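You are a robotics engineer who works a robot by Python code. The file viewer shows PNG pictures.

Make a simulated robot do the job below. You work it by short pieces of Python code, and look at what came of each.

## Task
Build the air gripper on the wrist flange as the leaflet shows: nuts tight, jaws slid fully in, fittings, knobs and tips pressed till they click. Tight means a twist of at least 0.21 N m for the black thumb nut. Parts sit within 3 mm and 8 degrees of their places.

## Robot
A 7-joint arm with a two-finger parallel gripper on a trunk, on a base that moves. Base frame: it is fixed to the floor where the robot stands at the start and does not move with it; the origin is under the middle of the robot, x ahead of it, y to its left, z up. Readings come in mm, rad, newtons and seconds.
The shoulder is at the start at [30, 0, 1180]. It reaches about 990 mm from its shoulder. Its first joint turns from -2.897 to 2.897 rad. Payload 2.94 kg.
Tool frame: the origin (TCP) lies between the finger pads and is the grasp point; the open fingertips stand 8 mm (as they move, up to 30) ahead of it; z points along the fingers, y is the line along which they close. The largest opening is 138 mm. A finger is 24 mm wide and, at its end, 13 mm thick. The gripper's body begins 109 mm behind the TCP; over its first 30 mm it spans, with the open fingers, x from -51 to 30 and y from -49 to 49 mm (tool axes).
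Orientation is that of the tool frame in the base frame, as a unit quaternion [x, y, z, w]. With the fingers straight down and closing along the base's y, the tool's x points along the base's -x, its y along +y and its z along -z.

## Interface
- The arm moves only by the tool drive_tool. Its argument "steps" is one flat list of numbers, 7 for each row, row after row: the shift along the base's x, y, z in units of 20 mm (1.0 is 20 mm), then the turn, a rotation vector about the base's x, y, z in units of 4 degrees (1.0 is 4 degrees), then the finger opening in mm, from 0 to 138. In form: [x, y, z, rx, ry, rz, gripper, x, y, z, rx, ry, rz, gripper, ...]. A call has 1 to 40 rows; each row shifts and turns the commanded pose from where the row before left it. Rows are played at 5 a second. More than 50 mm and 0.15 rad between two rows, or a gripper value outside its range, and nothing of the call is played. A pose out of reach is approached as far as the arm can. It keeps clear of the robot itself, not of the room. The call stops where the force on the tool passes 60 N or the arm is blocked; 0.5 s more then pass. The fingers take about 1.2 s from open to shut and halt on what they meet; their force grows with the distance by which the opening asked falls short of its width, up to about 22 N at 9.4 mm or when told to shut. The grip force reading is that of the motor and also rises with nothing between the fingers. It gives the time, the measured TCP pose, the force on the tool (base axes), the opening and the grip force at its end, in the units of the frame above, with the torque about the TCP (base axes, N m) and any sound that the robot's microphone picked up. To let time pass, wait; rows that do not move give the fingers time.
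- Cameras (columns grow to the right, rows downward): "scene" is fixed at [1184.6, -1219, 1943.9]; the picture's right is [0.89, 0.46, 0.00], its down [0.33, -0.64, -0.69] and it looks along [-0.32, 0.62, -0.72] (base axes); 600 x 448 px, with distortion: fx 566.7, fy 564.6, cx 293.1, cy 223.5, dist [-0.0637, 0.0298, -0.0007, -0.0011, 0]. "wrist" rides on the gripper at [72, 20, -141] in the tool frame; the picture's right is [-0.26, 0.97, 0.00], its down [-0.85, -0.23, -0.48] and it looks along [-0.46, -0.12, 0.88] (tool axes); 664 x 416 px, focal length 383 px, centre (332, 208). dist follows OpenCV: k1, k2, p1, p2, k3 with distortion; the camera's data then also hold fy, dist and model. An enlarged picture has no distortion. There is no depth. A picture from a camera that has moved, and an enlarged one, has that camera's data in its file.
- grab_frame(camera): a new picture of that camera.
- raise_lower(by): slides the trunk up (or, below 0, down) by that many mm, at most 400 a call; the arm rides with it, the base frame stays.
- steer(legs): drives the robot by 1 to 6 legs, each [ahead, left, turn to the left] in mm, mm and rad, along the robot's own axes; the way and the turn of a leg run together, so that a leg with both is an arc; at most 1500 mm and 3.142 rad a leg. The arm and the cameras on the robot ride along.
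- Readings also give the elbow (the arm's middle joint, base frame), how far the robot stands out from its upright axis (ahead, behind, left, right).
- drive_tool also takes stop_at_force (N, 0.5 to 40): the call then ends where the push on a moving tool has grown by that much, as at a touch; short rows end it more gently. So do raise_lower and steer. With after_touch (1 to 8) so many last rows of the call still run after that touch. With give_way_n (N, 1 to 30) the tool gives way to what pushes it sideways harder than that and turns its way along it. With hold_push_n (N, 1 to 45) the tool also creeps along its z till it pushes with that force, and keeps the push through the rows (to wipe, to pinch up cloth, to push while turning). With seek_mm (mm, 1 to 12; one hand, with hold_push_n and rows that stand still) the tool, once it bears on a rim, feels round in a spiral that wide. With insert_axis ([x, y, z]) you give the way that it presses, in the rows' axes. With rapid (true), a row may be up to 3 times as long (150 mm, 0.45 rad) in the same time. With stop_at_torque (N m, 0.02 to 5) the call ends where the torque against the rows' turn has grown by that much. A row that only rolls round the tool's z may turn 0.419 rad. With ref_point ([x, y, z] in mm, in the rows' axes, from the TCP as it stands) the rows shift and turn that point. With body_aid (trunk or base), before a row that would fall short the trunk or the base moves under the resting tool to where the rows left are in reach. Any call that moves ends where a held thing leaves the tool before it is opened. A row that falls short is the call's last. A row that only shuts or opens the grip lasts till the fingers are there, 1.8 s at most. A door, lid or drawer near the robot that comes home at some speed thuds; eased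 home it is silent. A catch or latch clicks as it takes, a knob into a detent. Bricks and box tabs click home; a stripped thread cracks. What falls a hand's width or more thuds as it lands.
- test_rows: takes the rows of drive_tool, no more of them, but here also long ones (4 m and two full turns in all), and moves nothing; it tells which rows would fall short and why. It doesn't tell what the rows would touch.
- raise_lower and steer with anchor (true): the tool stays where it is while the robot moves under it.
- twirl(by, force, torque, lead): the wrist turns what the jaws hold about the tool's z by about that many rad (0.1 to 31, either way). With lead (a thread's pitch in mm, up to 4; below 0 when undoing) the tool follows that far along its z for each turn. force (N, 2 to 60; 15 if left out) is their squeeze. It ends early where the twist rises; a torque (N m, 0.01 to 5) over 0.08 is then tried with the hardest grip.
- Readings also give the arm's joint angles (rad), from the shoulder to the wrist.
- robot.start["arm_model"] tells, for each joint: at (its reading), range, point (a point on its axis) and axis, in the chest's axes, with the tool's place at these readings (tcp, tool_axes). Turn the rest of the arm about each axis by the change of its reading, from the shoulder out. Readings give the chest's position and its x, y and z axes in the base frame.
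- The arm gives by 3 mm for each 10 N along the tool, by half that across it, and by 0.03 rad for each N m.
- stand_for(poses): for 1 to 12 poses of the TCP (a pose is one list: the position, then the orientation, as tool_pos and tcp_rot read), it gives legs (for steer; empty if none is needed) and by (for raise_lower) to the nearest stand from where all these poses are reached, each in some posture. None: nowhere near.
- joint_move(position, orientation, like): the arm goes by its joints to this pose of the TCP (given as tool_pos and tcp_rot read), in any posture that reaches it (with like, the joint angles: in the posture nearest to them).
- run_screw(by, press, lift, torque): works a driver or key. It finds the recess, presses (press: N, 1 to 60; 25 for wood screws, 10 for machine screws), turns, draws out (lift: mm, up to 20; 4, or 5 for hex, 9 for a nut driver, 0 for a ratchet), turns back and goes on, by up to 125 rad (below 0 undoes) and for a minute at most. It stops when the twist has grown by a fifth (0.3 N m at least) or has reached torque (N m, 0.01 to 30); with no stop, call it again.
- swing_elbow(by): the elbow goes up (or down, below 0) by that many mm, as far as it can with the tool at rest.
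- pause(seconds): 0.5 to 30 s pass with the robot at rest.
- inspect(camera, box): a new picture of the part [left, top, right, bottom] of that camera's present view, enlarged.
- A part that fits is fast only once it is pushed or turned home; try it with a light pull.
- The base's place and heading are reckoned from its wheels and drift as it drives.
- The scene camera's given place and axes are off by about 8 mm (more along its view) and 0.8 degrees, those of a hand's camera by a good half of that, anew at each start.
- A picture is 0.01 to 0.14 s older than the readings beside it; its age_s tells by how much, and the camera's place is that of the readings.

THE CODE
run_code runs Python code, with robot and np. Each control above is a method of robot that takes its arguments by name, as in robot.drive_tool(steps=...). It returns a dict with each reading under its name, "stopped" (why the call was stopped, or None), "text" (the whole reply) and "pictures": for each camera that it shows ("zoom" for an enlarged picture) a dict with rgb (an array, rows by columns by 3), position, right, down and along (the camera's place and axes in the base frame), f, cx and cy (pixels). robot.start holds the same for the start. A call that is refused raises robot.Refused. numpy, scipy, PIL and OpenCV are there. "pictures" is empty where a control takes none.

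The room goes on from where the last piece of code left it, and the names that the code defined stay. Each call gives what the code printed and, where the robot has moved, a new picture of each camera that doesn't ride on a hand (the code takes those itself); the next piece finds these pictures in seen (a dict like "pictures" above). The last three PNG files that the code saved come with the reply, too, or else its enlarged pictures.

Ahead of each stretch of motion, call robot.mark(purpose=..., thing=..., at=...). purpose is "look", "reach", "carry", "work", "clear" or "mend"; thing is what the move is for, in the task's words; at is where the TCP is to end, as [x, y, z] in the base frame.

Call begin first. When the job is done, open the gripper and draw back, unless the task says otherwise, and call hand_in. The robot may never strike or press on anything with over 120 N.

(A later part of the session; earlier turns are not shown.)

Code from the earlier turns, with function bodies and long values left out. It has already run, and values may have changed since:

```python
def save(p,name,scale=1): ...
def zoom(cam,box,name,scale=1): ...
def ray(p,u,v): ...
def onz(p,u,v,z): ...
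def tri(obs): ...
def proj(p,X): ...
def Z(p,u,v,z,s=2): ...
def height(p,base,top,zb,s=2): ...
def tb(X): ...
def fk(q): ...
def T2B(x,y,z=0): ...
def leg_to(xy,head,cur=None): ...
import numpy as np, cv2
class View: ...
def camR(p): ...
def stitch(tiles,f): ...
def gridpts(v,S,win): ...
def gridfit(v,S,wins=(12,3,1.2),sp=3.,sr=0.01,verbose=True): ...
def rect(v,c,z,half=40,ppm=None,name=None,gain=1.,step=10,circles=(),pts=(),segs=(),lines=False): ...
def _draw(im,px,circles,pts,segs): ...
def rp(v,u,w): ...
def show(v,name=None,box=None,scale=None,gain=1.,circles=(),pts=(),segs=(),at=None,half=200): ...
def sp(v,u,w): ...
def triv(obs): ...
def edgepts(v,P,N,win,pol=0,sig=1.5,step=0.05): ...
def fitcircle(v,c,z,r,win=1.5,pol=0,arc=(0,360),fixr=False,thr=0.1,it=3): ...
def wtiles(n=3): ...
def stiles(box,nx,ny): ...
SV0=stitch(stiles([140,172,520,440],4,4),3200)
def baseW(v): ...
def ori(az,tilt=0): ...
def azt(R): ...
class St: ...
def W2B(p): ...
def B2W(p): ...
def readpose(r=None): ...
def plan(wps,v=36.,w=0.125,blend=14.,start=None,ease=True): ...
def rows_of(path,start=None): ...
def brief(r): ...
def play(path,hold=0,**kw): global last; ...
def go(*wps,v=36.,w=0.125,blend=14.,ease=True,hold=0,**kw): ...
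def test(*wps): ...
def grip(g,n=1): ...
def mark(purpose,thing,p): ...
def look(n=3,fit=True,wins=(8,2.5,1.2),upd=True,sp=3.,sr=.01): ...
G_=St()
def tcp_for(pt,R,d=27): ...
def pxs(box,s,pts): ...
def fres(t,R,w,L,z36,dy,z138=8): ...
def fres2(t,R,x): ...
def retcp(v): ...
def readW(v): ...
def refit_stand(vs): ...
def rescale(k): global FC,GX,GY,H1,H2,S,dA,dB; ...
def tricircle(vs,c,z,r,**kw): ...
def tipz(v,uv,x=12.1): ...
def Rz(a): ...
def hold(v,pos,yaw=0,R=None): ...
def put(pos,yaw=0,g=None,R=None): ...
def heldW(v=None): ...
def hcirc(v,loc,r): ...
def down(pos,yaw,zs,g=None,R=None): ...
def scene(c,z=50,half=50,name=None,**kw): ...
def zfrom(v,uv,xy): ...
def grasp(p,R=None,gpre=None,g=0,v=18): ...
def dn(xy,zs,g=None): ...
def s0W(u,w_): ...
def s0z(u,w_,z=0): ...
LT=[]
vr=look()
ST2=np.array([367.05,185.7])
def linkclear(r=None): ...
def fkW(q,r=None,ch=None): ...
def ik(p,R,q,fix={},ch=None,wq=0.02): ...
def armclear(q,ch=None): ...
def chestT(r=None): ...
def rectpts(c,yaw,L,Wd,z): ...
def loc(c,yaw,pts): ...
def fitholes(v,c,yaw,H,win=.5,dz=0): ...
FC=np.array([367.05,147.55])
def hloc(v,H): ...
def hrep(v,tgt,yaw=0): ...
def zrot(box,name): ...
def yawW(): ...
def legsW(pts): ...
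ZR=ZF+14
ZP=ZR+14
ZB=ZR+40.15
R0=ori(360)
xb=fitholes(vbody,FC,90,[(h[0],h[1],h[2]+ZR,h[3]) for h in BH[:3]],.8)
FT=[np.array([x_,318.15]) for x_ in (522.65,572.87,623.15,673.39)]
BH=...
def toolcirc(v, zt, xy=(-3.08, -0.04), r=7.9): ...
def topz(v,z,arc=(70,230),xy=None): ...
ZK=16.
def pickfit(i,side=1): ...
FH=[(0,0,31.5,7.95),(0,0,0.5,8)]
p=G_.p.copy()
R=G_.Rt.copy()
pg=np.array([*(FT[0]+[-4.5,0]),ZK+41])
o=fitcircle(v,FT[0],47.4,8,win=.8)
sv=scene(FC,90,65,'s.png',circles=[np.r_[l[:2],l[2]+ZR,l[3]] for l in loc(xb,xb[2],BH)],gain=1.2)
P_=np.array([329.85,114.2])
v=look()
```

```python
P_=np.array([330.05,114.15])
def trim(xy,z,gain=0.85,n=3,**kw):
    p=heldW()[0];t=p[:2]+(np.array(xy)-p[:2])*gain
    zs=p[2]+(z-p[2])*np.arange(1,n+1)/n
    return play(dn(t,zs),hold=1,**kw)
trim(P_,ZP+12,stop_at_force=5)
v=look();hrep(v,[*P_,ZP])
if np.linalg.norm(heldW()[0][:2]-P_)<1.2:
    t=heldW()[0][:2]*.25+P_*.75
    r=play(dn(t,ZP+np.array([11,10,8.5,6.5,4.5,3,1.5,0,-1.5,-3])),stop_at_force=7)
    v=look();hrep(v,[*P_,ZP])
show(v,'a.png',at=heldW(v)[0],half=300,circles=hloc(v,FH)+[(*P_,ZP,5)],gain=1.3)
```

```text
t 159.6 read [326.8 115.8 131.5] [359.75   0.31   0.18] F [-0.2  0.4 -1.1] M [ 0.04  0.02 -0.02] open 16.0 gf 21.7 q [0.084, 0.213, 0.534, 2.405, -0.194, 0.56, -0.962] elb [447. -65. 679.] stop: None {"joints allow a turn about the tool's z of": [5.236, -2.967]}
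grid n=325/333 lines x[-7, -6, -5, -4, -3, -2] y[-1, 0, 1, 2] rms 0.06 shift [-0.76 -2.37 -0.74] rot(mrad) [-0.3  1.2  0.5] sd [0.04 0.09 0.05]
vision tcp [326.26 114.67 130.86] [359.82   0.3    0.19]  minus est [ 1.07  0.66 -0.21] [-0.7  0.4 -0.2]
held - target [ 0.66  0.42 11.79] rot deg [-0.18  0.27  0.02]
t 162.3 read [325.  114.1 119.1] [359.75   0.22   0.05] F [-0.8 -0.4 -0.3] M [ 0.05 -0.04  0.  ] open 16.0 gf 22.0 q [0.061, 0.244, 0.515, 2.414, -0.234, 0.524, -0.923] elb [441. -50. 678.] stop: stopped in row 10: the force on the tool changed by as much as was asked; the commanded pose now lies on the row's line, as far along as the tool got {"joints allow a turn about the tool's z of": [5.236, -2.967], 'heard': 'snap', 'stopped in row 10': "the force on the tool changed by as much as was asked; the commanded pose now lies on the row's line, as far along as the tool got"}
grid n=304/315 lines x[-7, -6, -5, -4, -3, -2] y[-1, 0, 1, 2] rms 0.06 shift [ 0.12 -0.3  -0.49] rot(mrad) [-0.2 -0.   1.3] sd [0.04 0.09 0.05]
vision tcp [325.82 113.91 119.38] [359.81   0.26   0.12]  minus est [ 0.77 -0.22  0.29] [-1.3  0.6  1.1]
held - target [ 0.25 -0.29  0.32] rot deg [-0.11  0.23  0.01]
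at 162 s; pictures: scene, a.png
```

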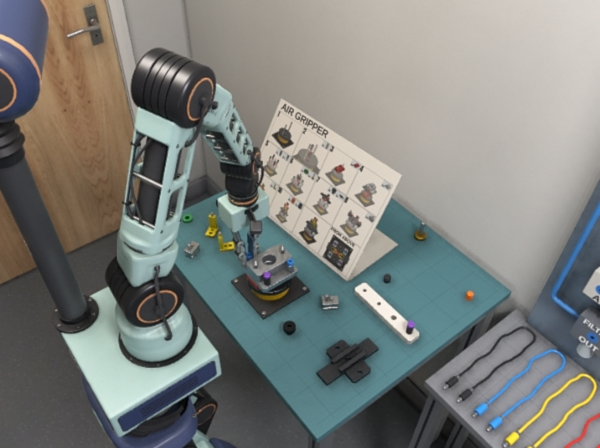

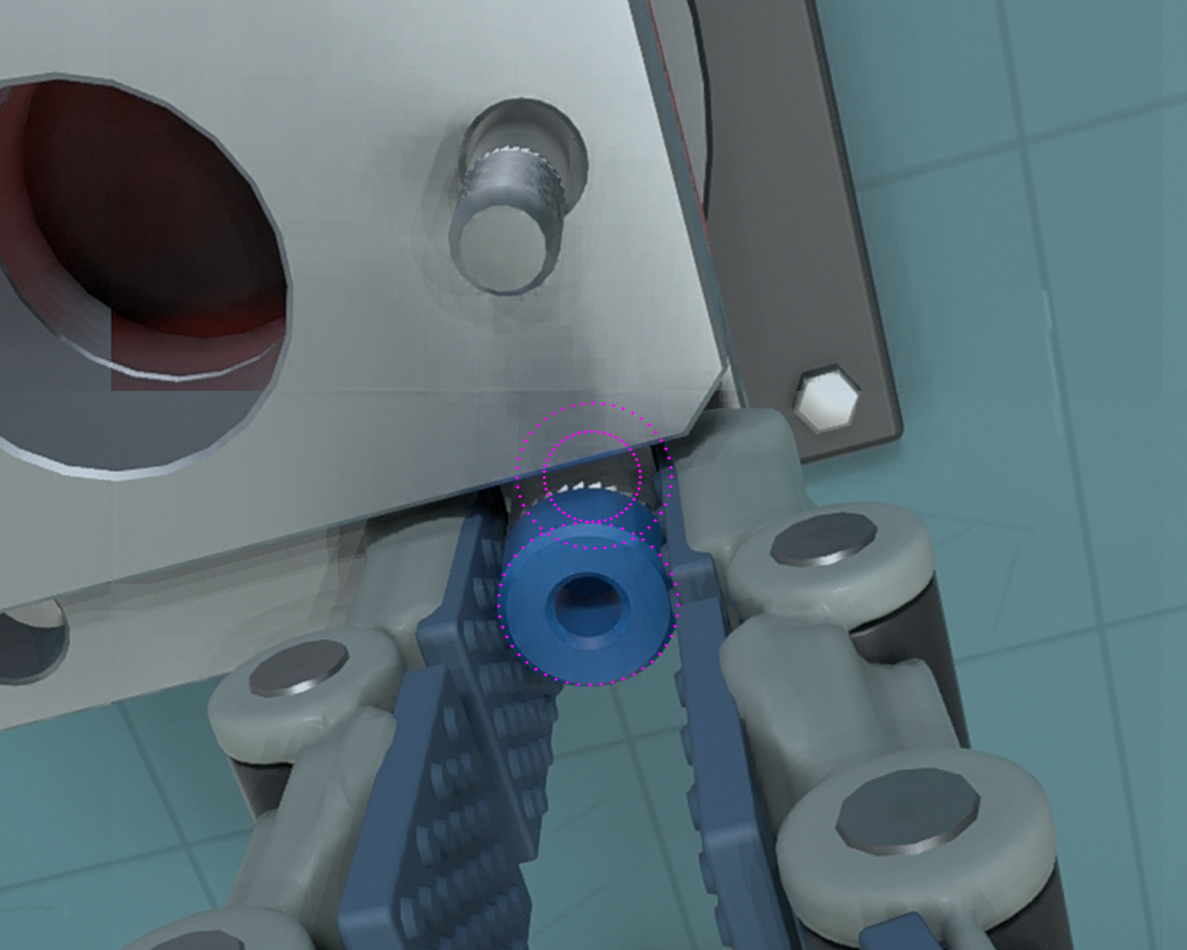

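```python
def pullcheck(d=2.0,back=2.3):
    p=G_.p.copy();R=G_.Rt.copy()
    r=play([(p+[0,0,z],R,0) for z in (d*.5,d)],hold=2)
    f=(G_.R.T@np.array(r['mean force']))[2];print('pull',round(f,2));return f,p,R
mark('work','blue fitting',G_.p)
f,p,R=pullcheck()
if f<-1.8:
    pg=np.array([*(FT[3]+[-4.5,0]),ZK+41])
    play([(p+[0,0,0.7],R,0),(p+[0,0,-0.3],R,0),(p+[0,0,-0.3],R,25)])
    mark('reach','purple part',pg)
    go((p+[-1.5,0,30],R,26),(p+[0,0,60],R0,28),([430,170,182],R0,30),([650,300,125],R0,30),(pg+[0,0,55],R0,30),(pg+[0,0,30],R0,30),blend=14,hold=1)
    v=look()
    show(v,'a.png',at=[*FT[3],40],half=330,circles=[(*FT[3],47.6,8)]+[(*f,ZK,8) for f in FT],gain=1.2)
    o=fitcircle(v,FT[3],47.6,8,win=.8);print(o)
    sv=scene(FC,90,65,'s.png',circles=[np.r_[l[:2],l[2]+ZR,l[3]] for l in loc(xb,xb[2],BH)],gain=1.2)
    xs_=fitholes(sv,xb,90,[(h[0],h[1],h[2]+ZR,h[3]) for h in BH[:3]],.8)
```

```text
t 163.2 read [324.2 114.4 119.9] [359.75   0.45   0.09] F [ 0.3  0.5 -3.6] M [-0.02  0.1  -0.01] open 16.0 gf 21.8 q [0.07, 0.243, 0.52, 2.414, -0.223, 0.525, -0.934] elb [446. -55. 677.] stop: None {'mean force': [0.08, 0.14, -4.13], "joints allow a turn about the tool's z of": [5.236, -2.967]}
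pull -4.13
t 164.1 read [326.5 114.8 119.5] [359.75   0.25  -0.07] F [ 0.1 -0.5 -0.2] M [ 0.03  0.   -0.02] open 24.7 gf 0.0 q [0.059, 0.246, 0.515, 2.412, -0.236, 0.524, -0.92] elb [443. -54. 677.] stop: None {"joints allow a turn about the tool's z of": [5.236, -2.967]}
t 167.9 read [666.5 317.8  86.7] [359.86   0.05  -0.22] F [-0.7  0.3  0.2] M [ 0.   -0.01 -0.03] open 29.9 gf 0.1 q [0.585, 0.731, 0.239, 1.646, -0.222, 0.789, -1.817] elb [592.  54. 582.] stop: None {"joints allow a turn about the tool's z of": [5.76, -1.745]}
grid n=531/546 lines x[-2, -1, 0, 1, 2] y[0, 1, 2, 3, 4, 5, 6] rms 0.05 shift [ 0.9   1.58 -0.46] rot(mrad) [ 0.  -0.8  2.7] sd [0.04 0.03 0.04]
vision tcp [668.55 318.53  86.93] [359.9    0.08  -0.01]  minus est [-0.34  0.38 -0.07] [ 0.2  1.4 -1.8]
(array([673.31341423, 318.19733367,  47.6       ,   7.97216475]), 104, 120)
3 [366.75 147.35  89.96] 0.04
at 168 s; pictures: scene, a.png, s.png
```

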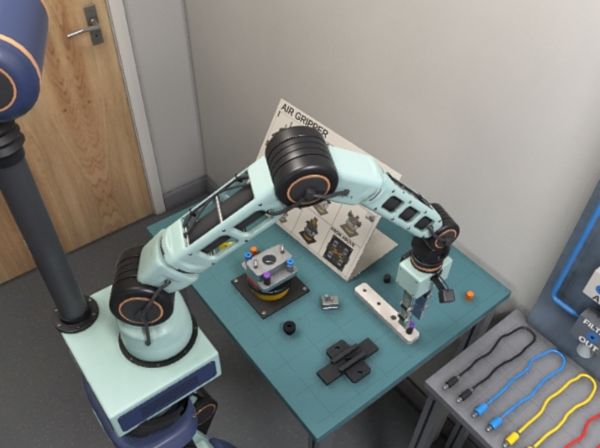

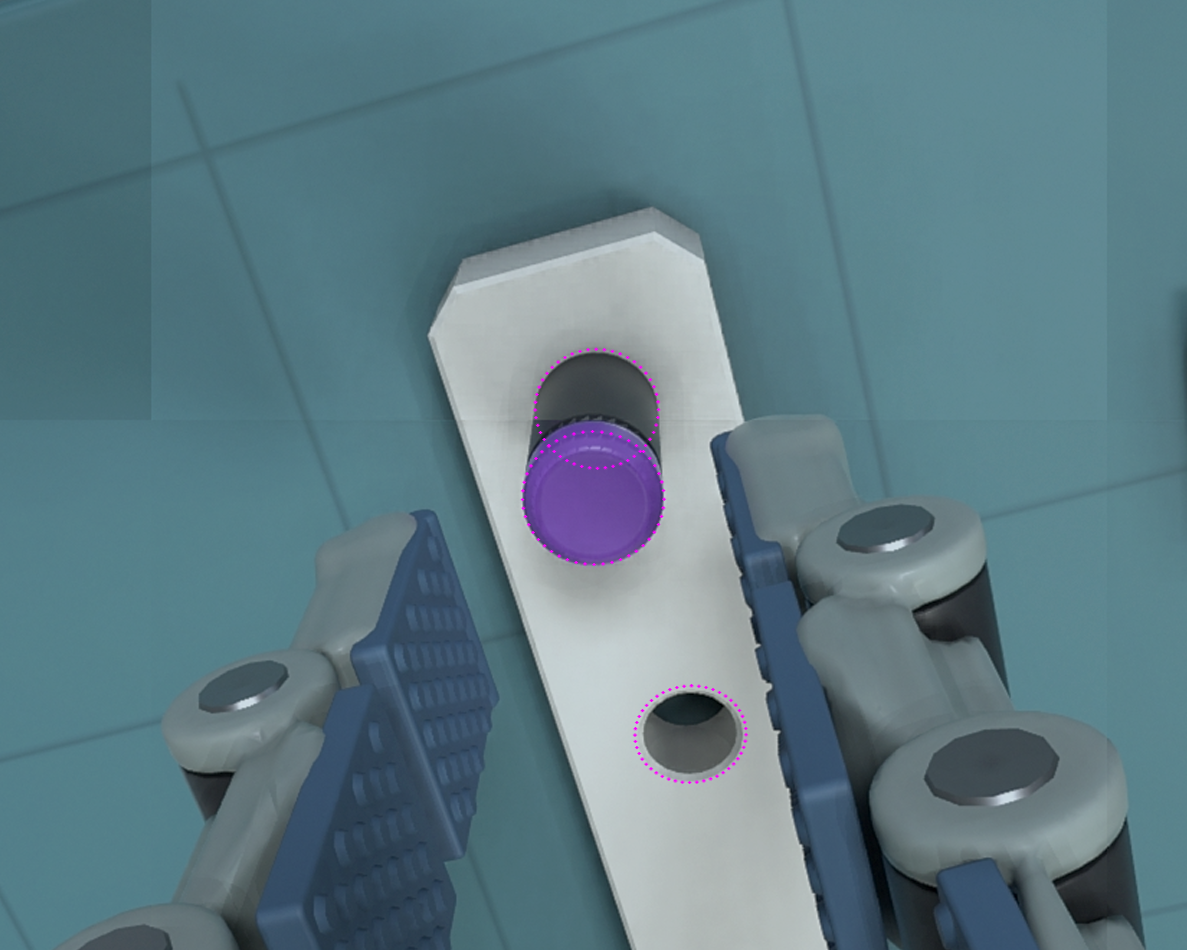

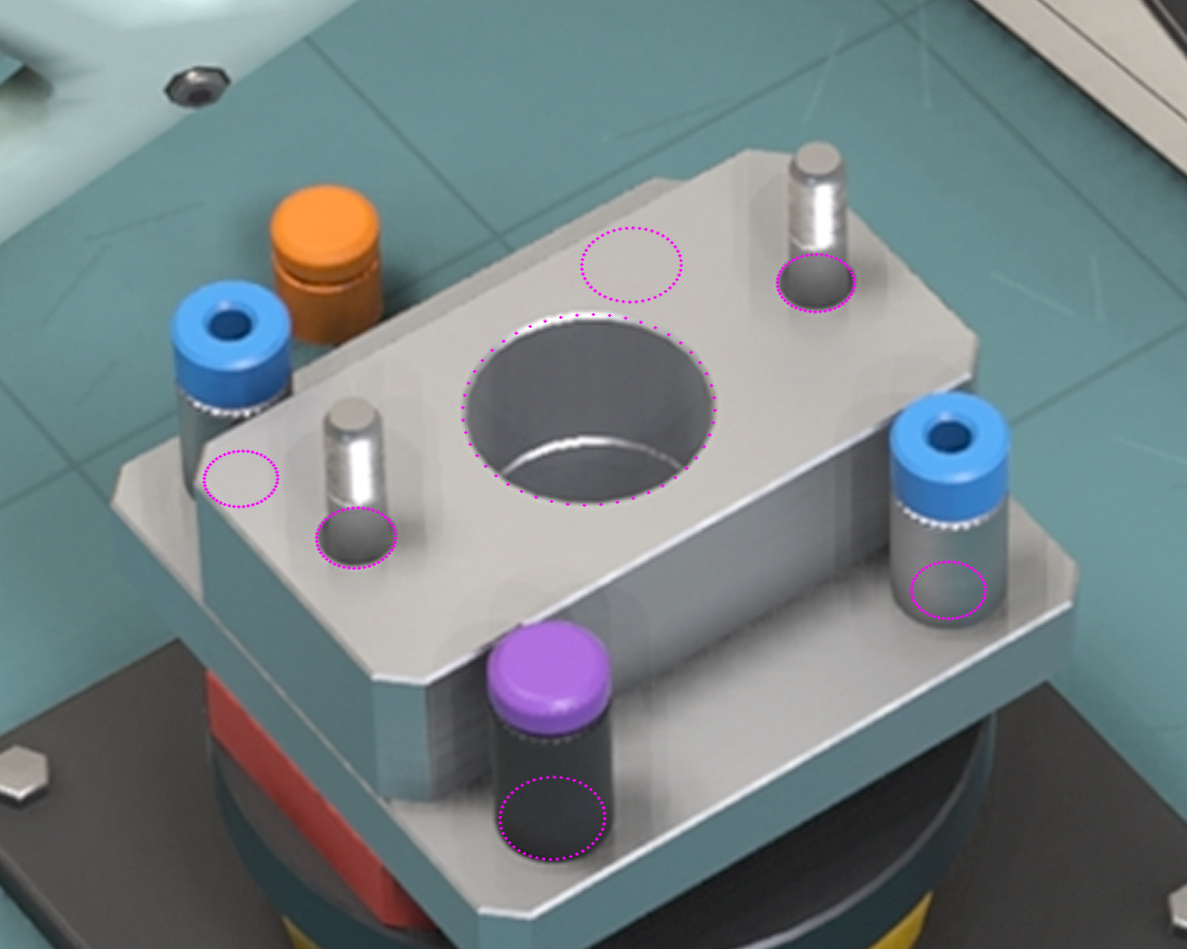

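```python
vg=pickfit(3,-1)
P_=np.array([329.8,180.45])
mark('carry','purple part',put([*P_,ZP])[0])
go(put([*FT[3],ZK+30]),put([630,300,105]),put([430,200,162]),put([*(P_+[-2,0]),158]),put([*(P_+[-1,0]),125]),put([*P_,ZP+16]),blend=14,hold=2)
v=look();hrep(v,[*P_,ZP])
show(v,'a.png',at=heldW(v)[0],half=300,circles=hloc(v,FH)+[(*P_,ZP,6.9)],gain=1.3)
xw=fitholes(v,xb,90,[(h[0],h[1],h[2]+ZR,h[3]) for h in BH[:3]],.8)
```

```text
t 169.9 read [668.8 319.4  55.9] [359.97   0.11   0.02] F [ 0.6 -1.4 -0.3] M [-0.04  0.01  0.02] open 15.8 gf 22.1 q [0.578, 0.789, 0.227, 1.641, -0.236, 0.738, -1.81] elb [600.  68. 566.] stop: None {'mean force': [-0.26, -0.38, 0.11], "joints allow a turn about the tool's z of": [5.76, -1.745]}
grid n=457/471 lines x[-1, 0, 1, 2] y[0, 1, 2, 3, 4, 5, 6] rms 0.06 shift [ 0.69 -0.34 -0.2 ] rot(mrad) [-0.1 -0.5  1.3] sd [0.03 0.03 0.04]
vision tcp [670.27 318.85  56.69] [359.86   0.11   0.11]  minus est [ 1.38  0.7  -0.31] [-2.1  0.5 -0.5]
(array([672.73558958, 318.96619234,  47.45      ,   7.95      ]), 50, 70)
held at [ 2.86 -0.2  40.69]
t 174.0 read [324.5 180.6 135.6] [359.86   0.11   0.02] F [-0.3 -0.8  0.3] M [-0.    0.01  0.01] open 15.4 gf 21.8 q [0.058, 0.328, 0.459, 2.21, -0.237, 0.646, -0.998] elb [448. -22. 664.] stop: None {'mean force': [0.28, -0.22, -0.46], "joints allow a turn about the tool's z of": [5.236, -2.793]}
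grid n=389/396 lines x[-7, -6, -5, -4, -3, -2] y[-1, 0, 1, 2] rms 0.06 shift [ 0.3  -0.53  0.22] rot(mrad) [-2.1 -0.3 -0. ] sd [0.04 0.07 0.04]
vision tcp [325.16 180.14 135.55] [359.85   0.11   0.01]  minus est [-1.85 -0.34  0.76] [ 1.8  0.1 -0.3]
held - target [-1.85 -0.27 16.76] rot deg [ 0.1   0.   -0.01]
3 [367.15 147.07  89.95] 0.06
at 174 s; pictures: scene, a.png
```

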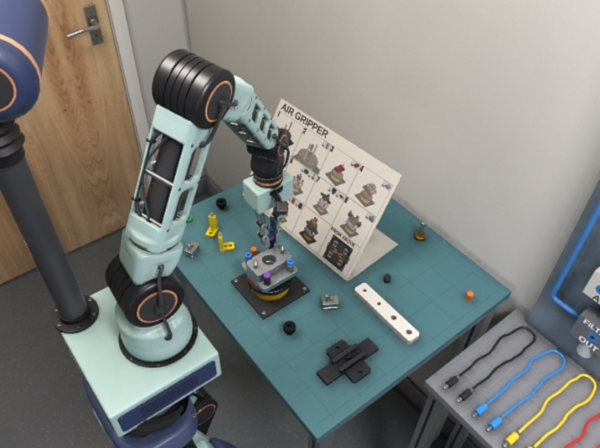

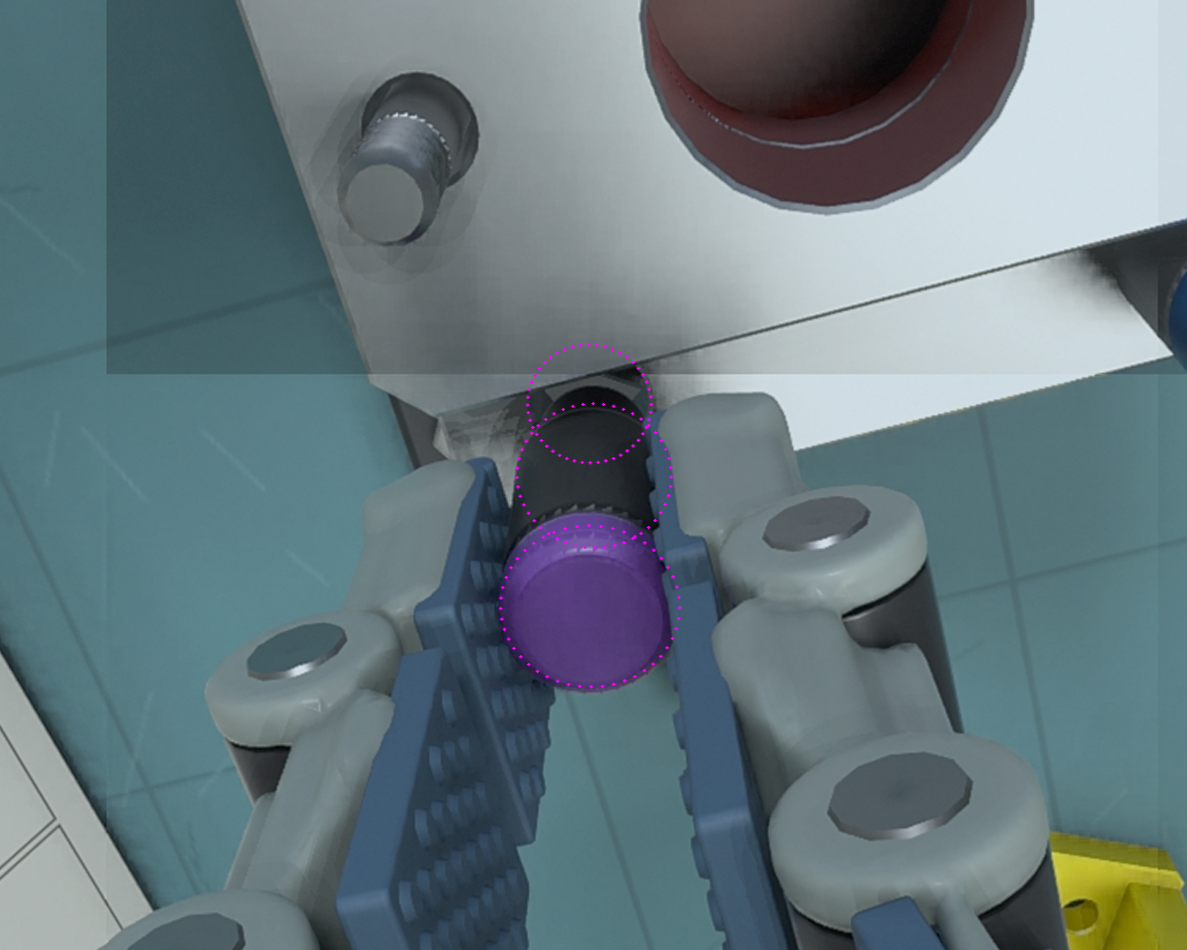

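```python
P_=np.array([330.05,180.2]);G_.hp[0]=2.7
trim(P_,ZP+12,stop_at_force=5)
v=look();hrep(v,[*P_,ZP])
if np.linalg.norm(heldW()[0][:2]-P_)<1.2:
    t=heldW()[0][:2]*.25+P_*.75
    r=play(dn(t,ZP+np.array([11,10,8.5,6.5,4.5,3,1.5,0,-1.5,-3])),stop_at_force=8)
    v=look();hrep(v,[*P_,ZP])
show(v,'a.png',at=heldW(v)[0],half=300,circles=hloc(v,FH)+[(*P_,ZP,5)],gain=1.3)
PS=tricircle([SV0,vr],(469.7,568.5),56.5,5,win=.8)
print(fitcircle(vr,PS,10,15.5,win=1.5),fitcircle(SV0,PS,10,15.5,win=1.5))
```

```text
t 175.0 read [326.3 180.2 130.4] [359.97   0.11   0.02] F [-0.1  0.4 -0.2] M [-0.   -0.02  0.02] open 15.4 gf 21.7 q [0.058, 0.335, 0.452, 2.22, -0.246, 0.63, -0.995] elb [448. -24. 664.] stop: None {"joints allow a turn about the tool's z of": [5.236, -2.793]}
grid n=389/400 lines x[-7, -6, -5, -4, -3, -2] y[-1, 0, 1, 2] rms 0.06 shift [-0.04 -1.08  0.16] rot(mrad) [0.1 0.3 0.5] sd [0.04 0.07 0.04]
vision tcp [327.3  178.87 130.48] [359.89   0.1    0.  ]  minus est [ 0.21 -1.29 -0.31] [ 0.1 -0.2  0.8]
held - target [-0.12 -1.29 11.69] rot deg [ 0.11 -0.01  0.03]
[469.81 567.78  57.75] [0.06, 0.06] [(np.float64(5.95), 93), (np.float64(5.2), 67)]
(array([469.51990035, 568.51510543,  10.        ,  15.82031252]), 72, 120) (array([469.04814322, 568.75263155,  10.        ,  15.87336627]), 75, 120)
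at 175 s; pictures: scene, a.png
```

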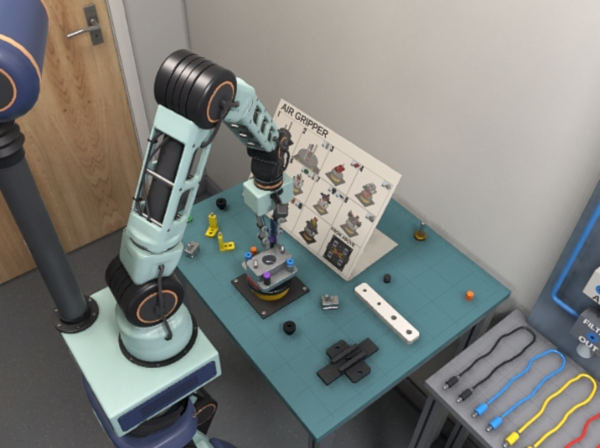

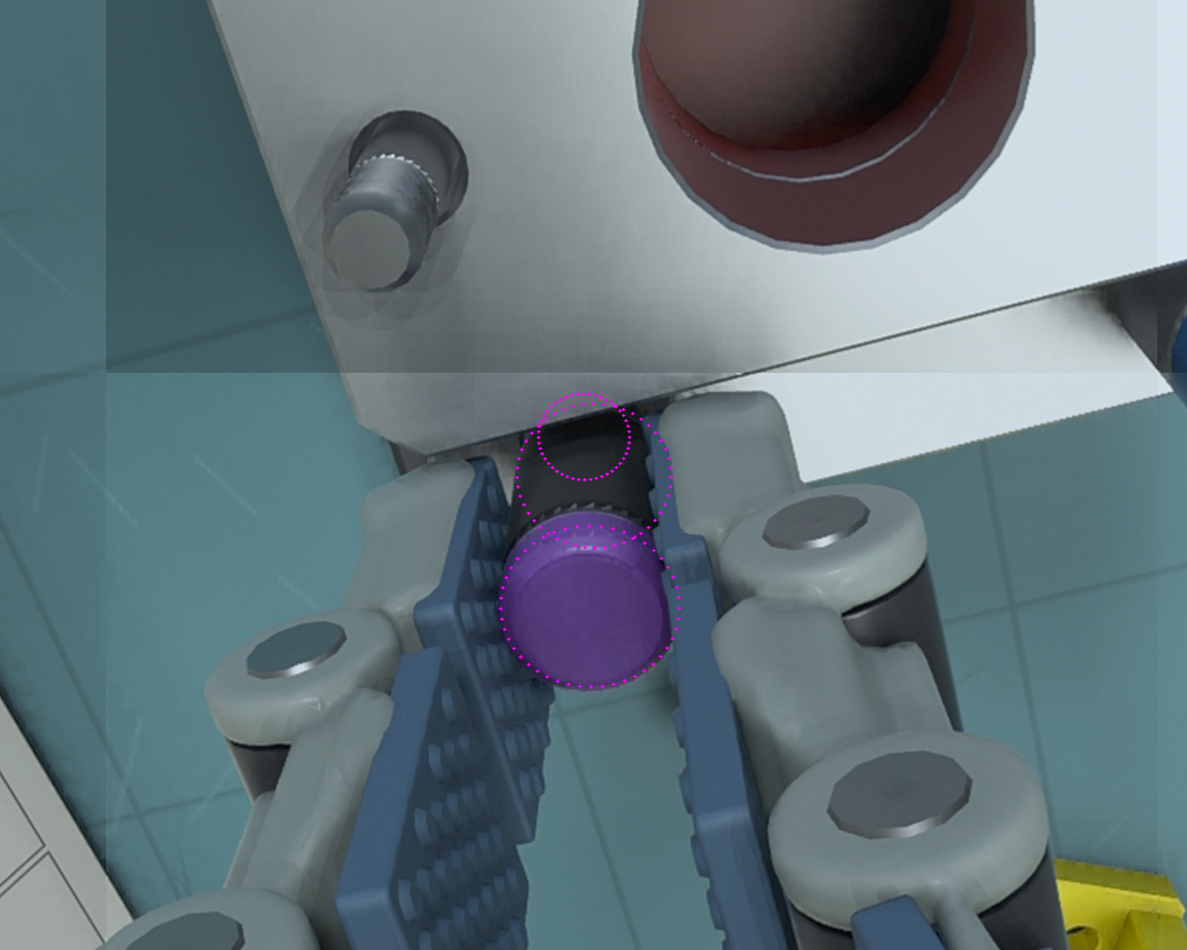

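```python
t=heldW()[0][:2]*.3+P_*.7
r=play(dn(t,ZP+np.array([11.3,10.5,9,7,5,3,1.5,0,-1.5,-3])),stop_at_force=8)
v=look();hrep(v,[*P_,ZP])
show(v,'a.png',at=heldW(v)[0],half=300,circles=hloc(v,FH)+[(*P_,ZP,5)],gain=1.3)
PS=np.array([469.6,568.2])
Rp=ori(308,16);pp=np.array([*PS,47])-Rp[:,2]*27.6
Rq=ori(308,16);pq=np.array([*FC,ZR+47])-Rq[:,2]*27.6
test(([400,170,190],ori(330,8)),([520,400,150],Rp),(pp-Rp[:,2]*30,Rp),(pp,Rp),(pp+[0,0,60],Rp),([530,300,190],Rp),(pq+[0,0,70],Rq),(pq,Rq))
q,e=ik(pp,Rp,np.array([0.1,1.1,0.1,0.9,0,0.9,-0.5]));print(q.round(2),e,armclear(q), pp+Rp@np.array([72,20,-141]))
```

```text
t 177.2 read [326.8 179.4 118.4] [359.97   0.11   0.02] F [ 0.  -1.1  7.6] M [-0.06 -0.01  0.02] open 15.4 gf 21.6 q [0.042, 0.37, 0.435, 2.22, -0.272, 0.599, -0.974] elb [443. -11. 659.] stop: None {"joints allow a turn about the tool's z of": [5.236, -2.793]}
grid n=374/383 lines x[-7, -6, -5, -4, -3, -2] y[-1, 0, 1, 2] rms 0.06 shift [ 0.6  -0.45 -0.36] rot(mrad) [-0.7 -0.9  0.7] sd [0.04 0.07 0.04]
vision tcp [327.71 180.53 117.87] [359.86   0.11   0.  ]  minus est [0.33 0.76 2.08] [-0.1  0.1 -0.7]
held - target [ 0.28  0.37 -0.92] rot deg [ 0.1   0.   -0.01]
would fall short: row 8 (row 8: joint 4 at its end (1 is at the shoulder); short by 12.0 mm and 0.0 rad; the last pose is in reach with the trunk moved by -50.0 mm; with body_aid the robot looks for a place from which the rows are in reach)
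[ 0.18  1.17  0.21  0.83  0.01  0.95 -0.78] 8.853513436093859e-05 (array([509., 169., 446.]), 354, 109, 78) [525.06153626 464.72708585 189.22283232]
at 177 s; pictures: scene, a.png
```

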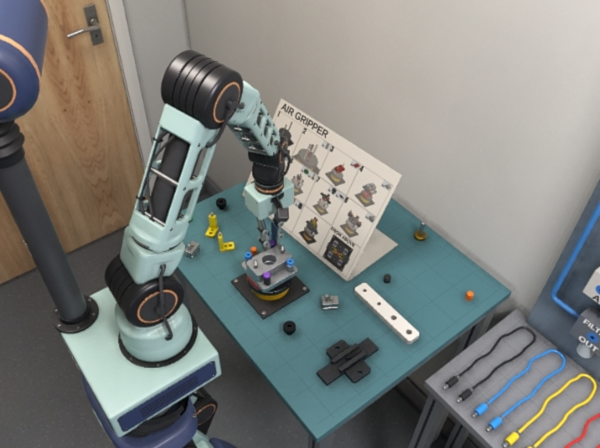

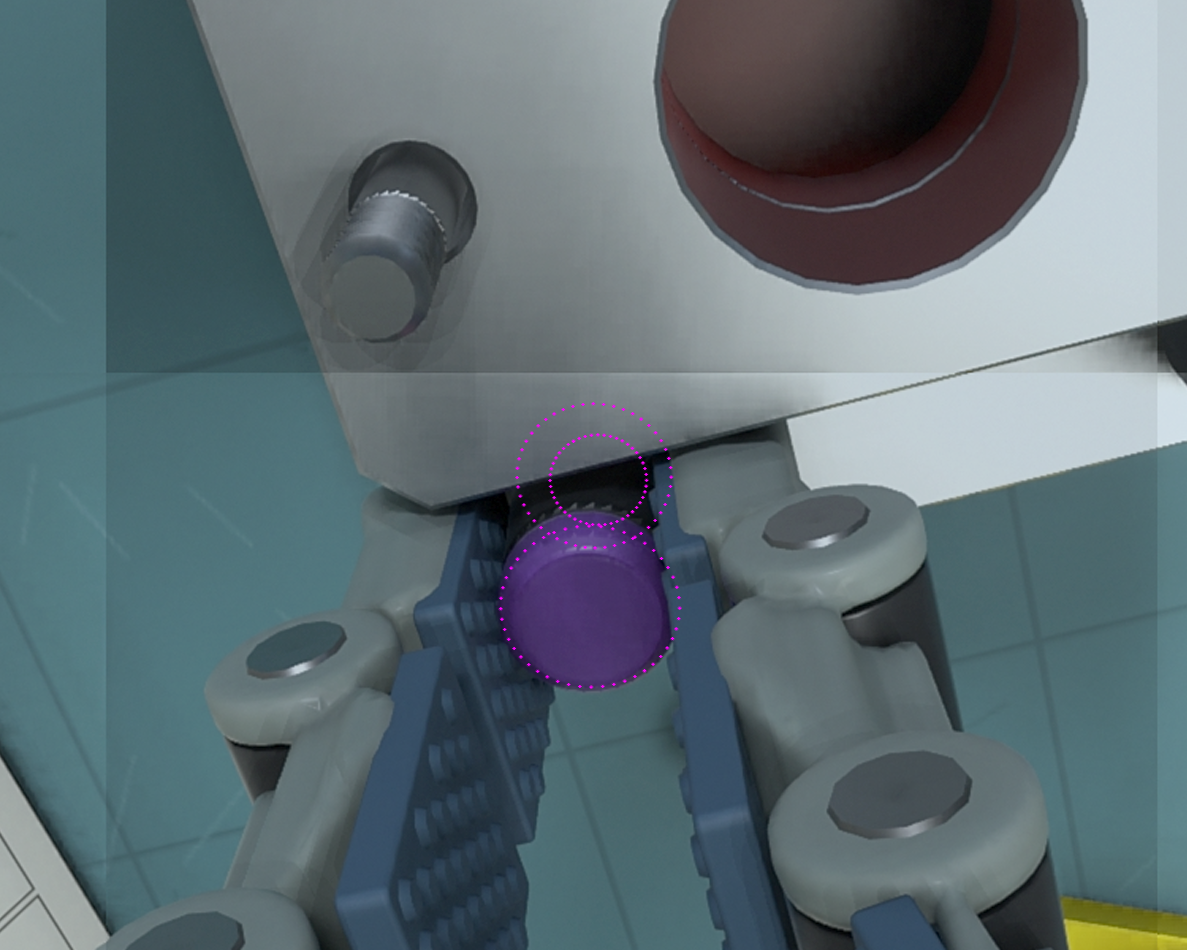

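```python
from scipy.spatial import cKDTree
LB=[s0z(242.5,195),s0z(347.5,280)]
uu,vv_=np.meshgrid(np.linspace(0,1,85),np.linspace(0,1,60))
LEAF=((LB[0]*(1-uu[...,None])+LB[1]*uu[...,None])*(1-vv_[...,None])+(LT[0]*(1-uu[...,None])+LT[1]*uu[...,None])*vv_[...,None]).reshape(-1,3)
KD=cKDTree(LEAF)
def boxpts(x0,x1,y0,y1,z0,z1,n=6): return np.stack(np.meshgrid(np.linspace(x0,x1,n),np.linspace(y0,y1,n),np.linspace(z0,z1,n)),-1).reshape(-1,3)
def handpts(g):
    a=np.linspace(0,2*np.pi,12,endpoint=False)
    cyl=np.array([[52*np.cos(t),52*np.sin(t),z] for t in a for z in np.linspace(-320,-190,7)])
    return np.vstack([boxpts(-51,32,-52,52,-192,-109),boxpts(30,100,-5,48,-185,-125),boxpts(-15,15,-g/2-22,g/2+22,-109,32),cyl])
def clear(path):
    d=[];wl=[]
    for p,R,g in path:
        X=p+handpts(g)@R.T;d.append(KD.query(X)[0].min());wl.append(634-X[:,1].max())
    print('min leaflet %.0f (row %d of %d) wall %.0f'%(min(d),np.argmin(d),len(d),min(wl)))
p=G_.p.copy();R=G_.Rt.copy()
wps=[(p+[-1.5,0,32],R,26),(p+[0,0,60],R0,28),([440,215,185],ori(345,4),30),([565,390,150],Rp,30),([560,535,125],Rp,30),(pp-Rp[:,2]*30+[8,0,0],Rp,30),(pp-Rp[:,2]*26,Rp,30)]
path=plan(wps,blend=16);clear(path);clear([(pp,Rp,28),(pp+[0,0,20],Rp,12)])
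Rq=ori(360,16);pq=np.array([*FC,ZR+47])-Rq[:,2]*27.6
test(*wps[2:],(pp,Rp),(pp+[0,0,20],Rp),(pp+[85,-15,50],Rp),([560,350,190],Rp),(pq+[0,0,70],Rq),(pq,Rq))
```

```text
min leaflet 27 (row 20 of 21) wall 30
min leaflet 26 (row 1 of 2) wall 25
every row is in reach
at 177 s; pictures: scene
```

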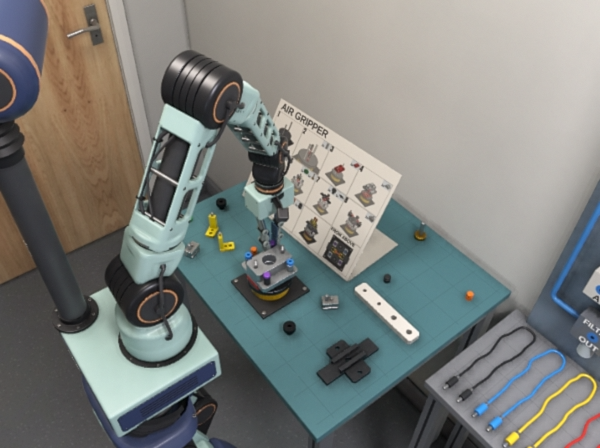

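```python
play([(p+[0,0,2],R,0),(p+[0,0,2.5],R,25)]);G_.p=p+[0,0,0.5]
mark('reach','piston',pp)
go(*wps,blend=16,hold=1);linkclear()
v=look()
show(v,'a.png',at=[*PS,35],half=330,circles=[(*PS,57.75,5),(*PS,10,15.8)],gain=1.2)
o=tricircle([SV0,vr,v],PS,57.75,5.5,win=.8);print(fitcircle(v,PS,10,15.8,win=1,arc=(200,400)))
sv=scene([480,520],150,170,'s.png')
```

```text
t 178.0 read [326.8 179.6 118.6] [359.86   0.11   0.02] F [ 0.3 -1.   0.4] M [ 0.03 -0.01  0.03] open 24.3 gf 0.0 q [0.044, 0.368, 0.436, 2.22, -0.271, 0.599, -0.976] elb [443. -11. 659.] stop: None {"joints allow a turn about the tool's z of": [5.236, -2.793]}
t 182.6 read [478.4 557.1  97.9] [307.91  16.01  -0.42] F [-0.1 -0.1  0.1] M [ 0.03 -0.01  0.03] open 29.8 gf 0.1 q [0.171, 1.105, 0.159, 0.881, 0.059, 0.953, -0.806] elb [501. 162. 467.] stop: None {"joints allow a turn about the tool's z of": [4.189, -2.443]}
axis distance to leaflet top: forearm 128 hand 77
grid n=262/265 lines x[-5, -4, -3, -2, -1, 0] y[5, 6] rms 0.04 shift [ 1.21  0.01 -1.03] rot(mrad) [-0.4  0.5  3.7] sd [0.06 0.13 0.09]
vision tcp [480.39 557.58  97.37] [308.01  16.05  -0.32]  minus est [ 1.69  1.02 -1.16] [ 4.1 -3.9  0.2]
[469.78 567.81  57.82] [0.09, 0.09, 0.13] [(np.float64(5.98), 85), (np.float64(5.19), 64), (np.float64(6.01), 107)]
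(array([469.18000581, 568.83635763,  10.        ,  16.06958158]), 61, 67)
at 183 s; pictures: scene, a.png, s.png
```

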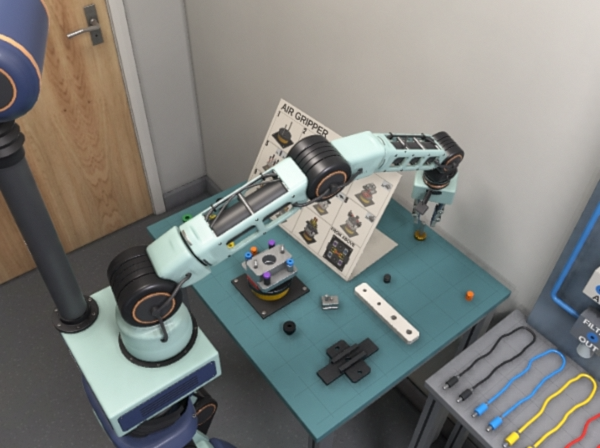

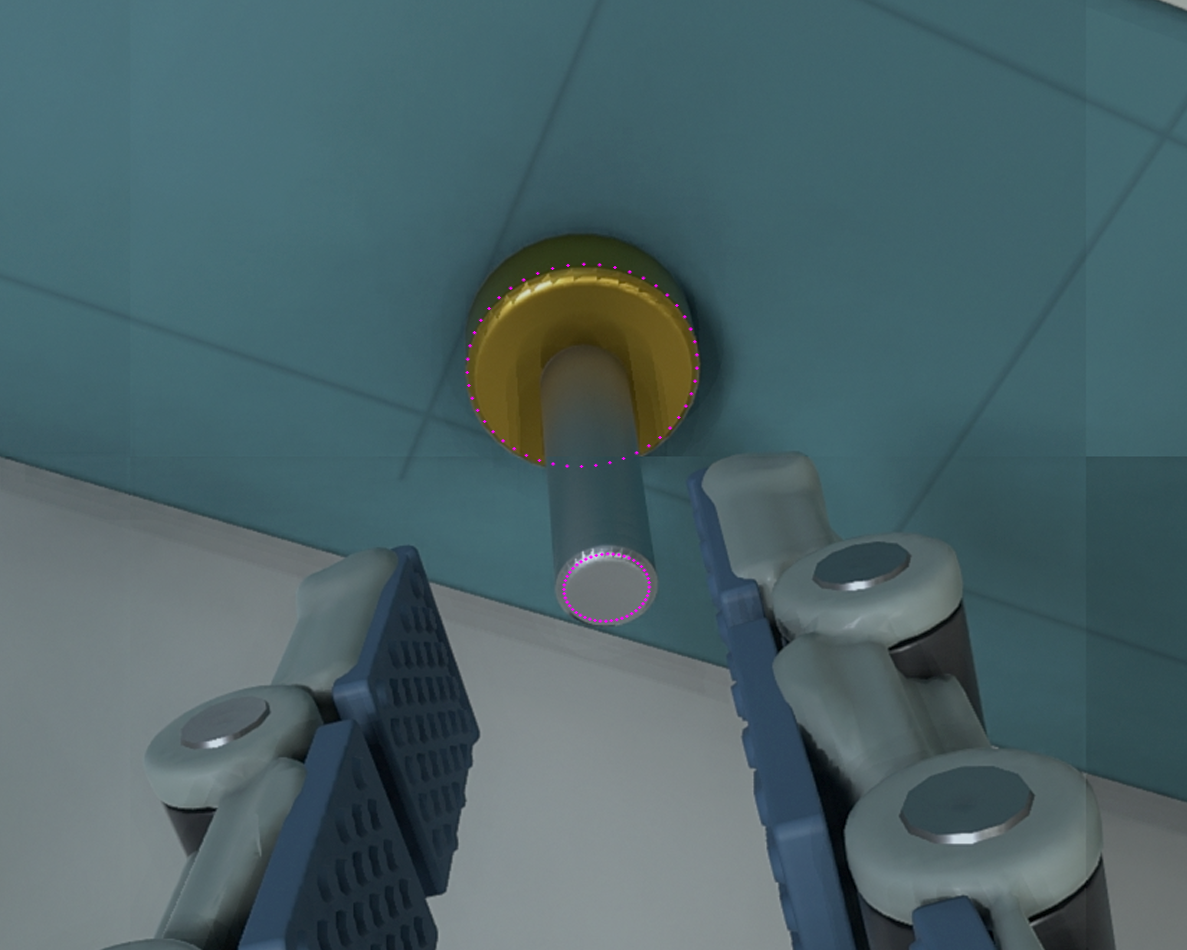

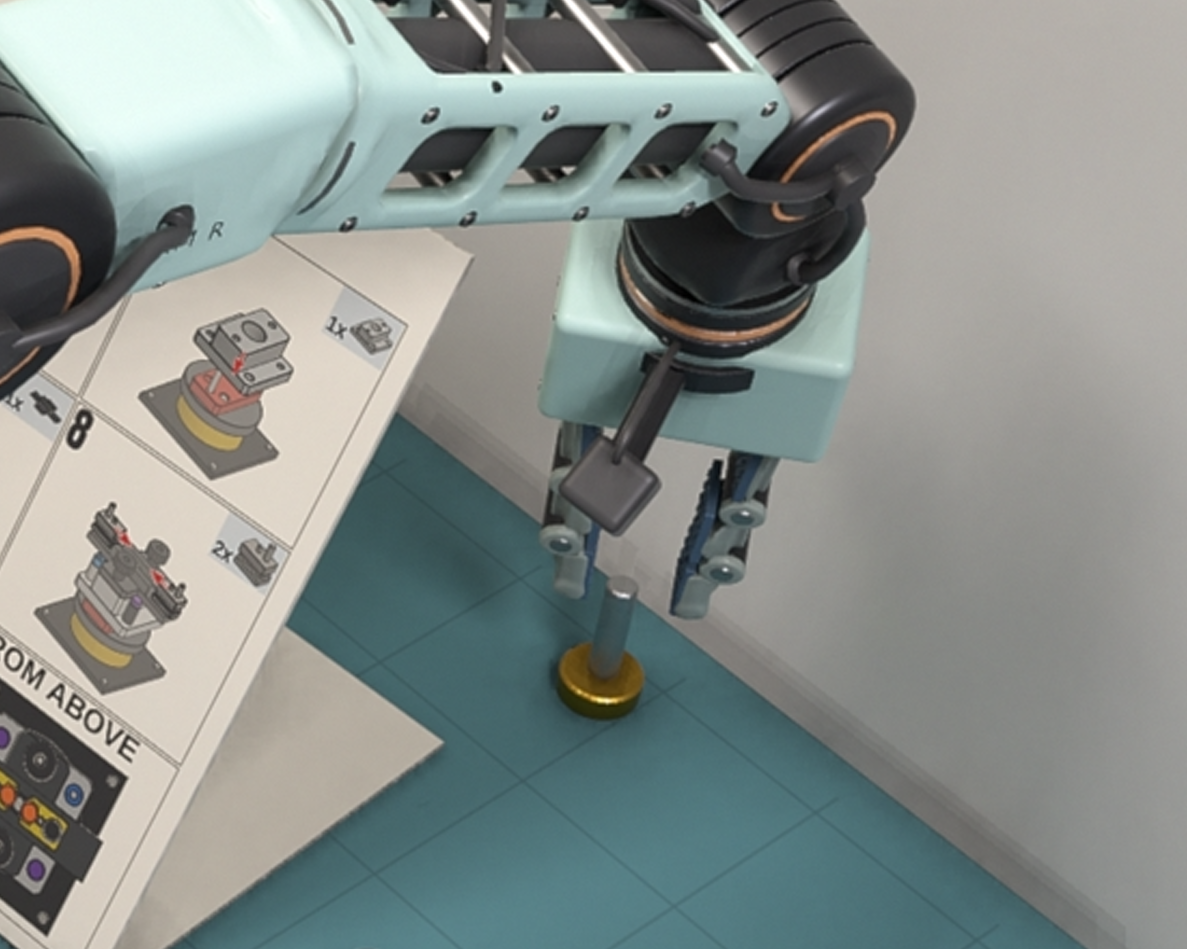

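```python
PS=np.array([469.8,567.8])
grasp(np.array([*PS,47.5])-Rp[:,2]*27.6,Rp,gpre=24)
v=look();vg=v
o1=fitcircle(v,PS,57.8,6,win=1.2,arc=(330,490),fixr=True);o2=fitcircle(v,PS,11.2,16,win=1.5,arc=(250,370),fixr=True);o3=fitcircle(v,PS,0.8,16,win=1.5,arc=(250,370),fixr=True);print(o1,o2,o3)
show(v,'a.png',at=[*PS,35],half=280,circles=[(*PS,57.8,6),(*PS,11.2,16),(*PS,.8,16)],gain=1.2)
```

```text
t 184.6 read [473.4 562.7  75. ] [307.98  15.91   0.08] F [-0.4  0.4  0.4] M [-0.04  0.01  0.02] open 12.1 gf 21.9 q [0.161, 1.166, 0.159, 0.831, 0.059, 0.953, -0.803] elb [505. 169. 449.] stop: None {'mean force': [-0.23, -0.15, -0.09], "joints allow a turn about the tool's z of": [4.014, -2.443]}
grid n=242/245 lines x[-5, -4, -3, -2, -1, 0] y[5, 6] rms 0.04 shift [ 1.05  0.11 -0.21] rot(mrad) [0.1 0.1 2.5] sd [0.05 0.12 0.08]
vision tcp [474.02 562.47  73.85] [308.03  15.92   0.26]  minus est [-0.46  0.66 -0.18] [-3.8  2.7  0.6]
(array([468.76545072, 567.86579287,  57.8       ,   6.        ]), 28, 54) (array([469.5785381 , 568.23141456,  11.2       ,  16.        ]), 40, 40) (array([469.26569217, 568.81495098,   0.8       ,  16.        ]), 40, 40)
at 185 s; pictures: scene, a.png
```

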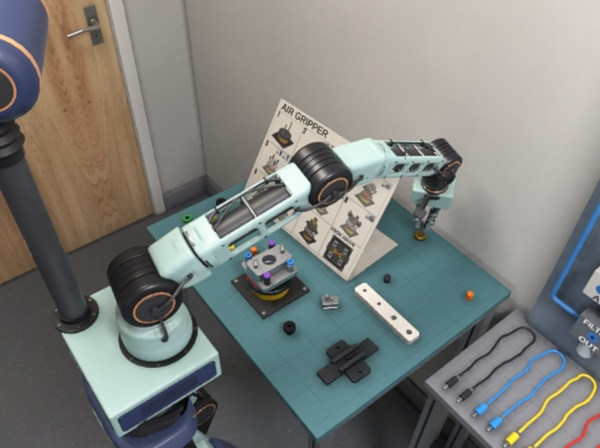

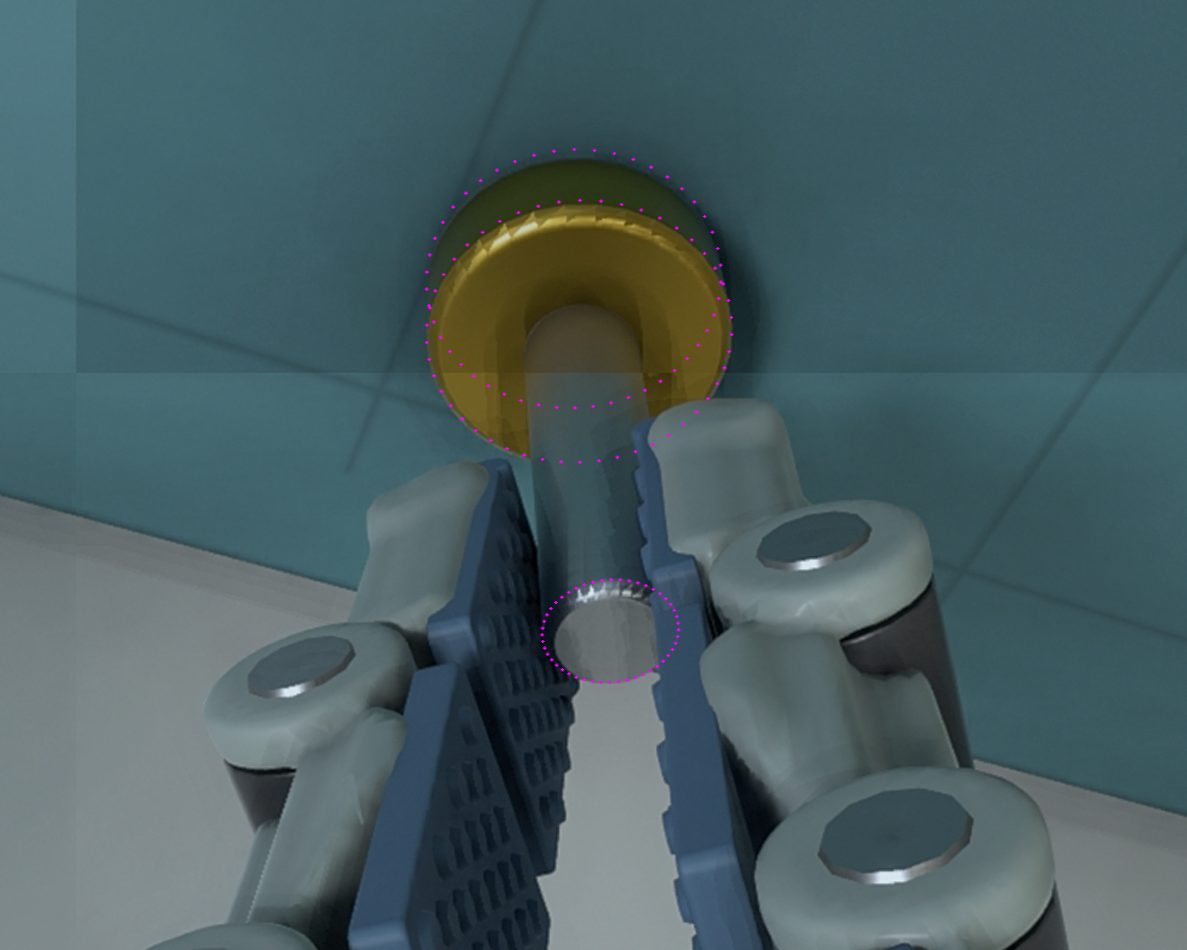

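```python
hold(vg,[469.75,567.9,0]);BCn=np.array([367.1,147.15])
wps=[put([472,566,18]),put([555,555,45]),put([565,390,95],8),put([500,220,135],40),put([410,150,140],52),put([*BCn,135],52),put([*BCn,ZB+5],52)]
path=plan(wps,blend=16);clear(path)
mark('carry','piston',put([*BCn,ZR],52)[0])
play(path,hold=2)
v=look();hrep(v,[*BCn,ZB],52)
PH=[(0,0,57.8,6),(0,0,11.4,16),(0,0,2,16)]
show(v,'a.png',at=heldW(v)[0]+[0,0,20],half=330,circles=hloc(v,PH)+[(*BCn,ZB,17.05)],gain=1.2)
sv=scene(BCn,120,50,'s.png',circles=hloc(v,PH)+[(*BCn,ZB,17.05)],gain=1.2)
```

```text
held at [13.61 -0.31 72.91]
min leaflet 28 (row 0 of 21) wall 25
t 189.3 read [371.7 146.2 183.3] [ 0.21 15.97 -0.03] F [ 0.2  0.8 -1. ] M [-0.02 -0.04  0.02] open 12.1 gf 22.3 q [0.613, 0.108, 0.656, 2.354, 0.326, 0.717, -1.778] elb [ 479. -102.  692.] stop: None {'mean force': [-0.05, 0.11, -1.07], "joints allow a turn about the tool's z of": [4.887, -2.618]}
grid n=304/312 lines x[-7, -6, -5, -4, -3, -2] y[-1, 0, 1, 2] rms 0.07 shift [ 0.32 -0.88 -1.13] rot(mrad) [-0.2 -0.8  1.8] sd [0.04 0.09 0.06]
vision tcp [374.3  145.53 183.95] [ 0.15 15.91  0.16]  minus est [ 0.29 -1.65  0.85] [ 1.7 -0.2  2.1]
held - target [ 0.3  -1.53  5.85] rot deg [ 0.1  -0.01  0.12]
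at 189 s; pictures: scene, a.png, s.png
```

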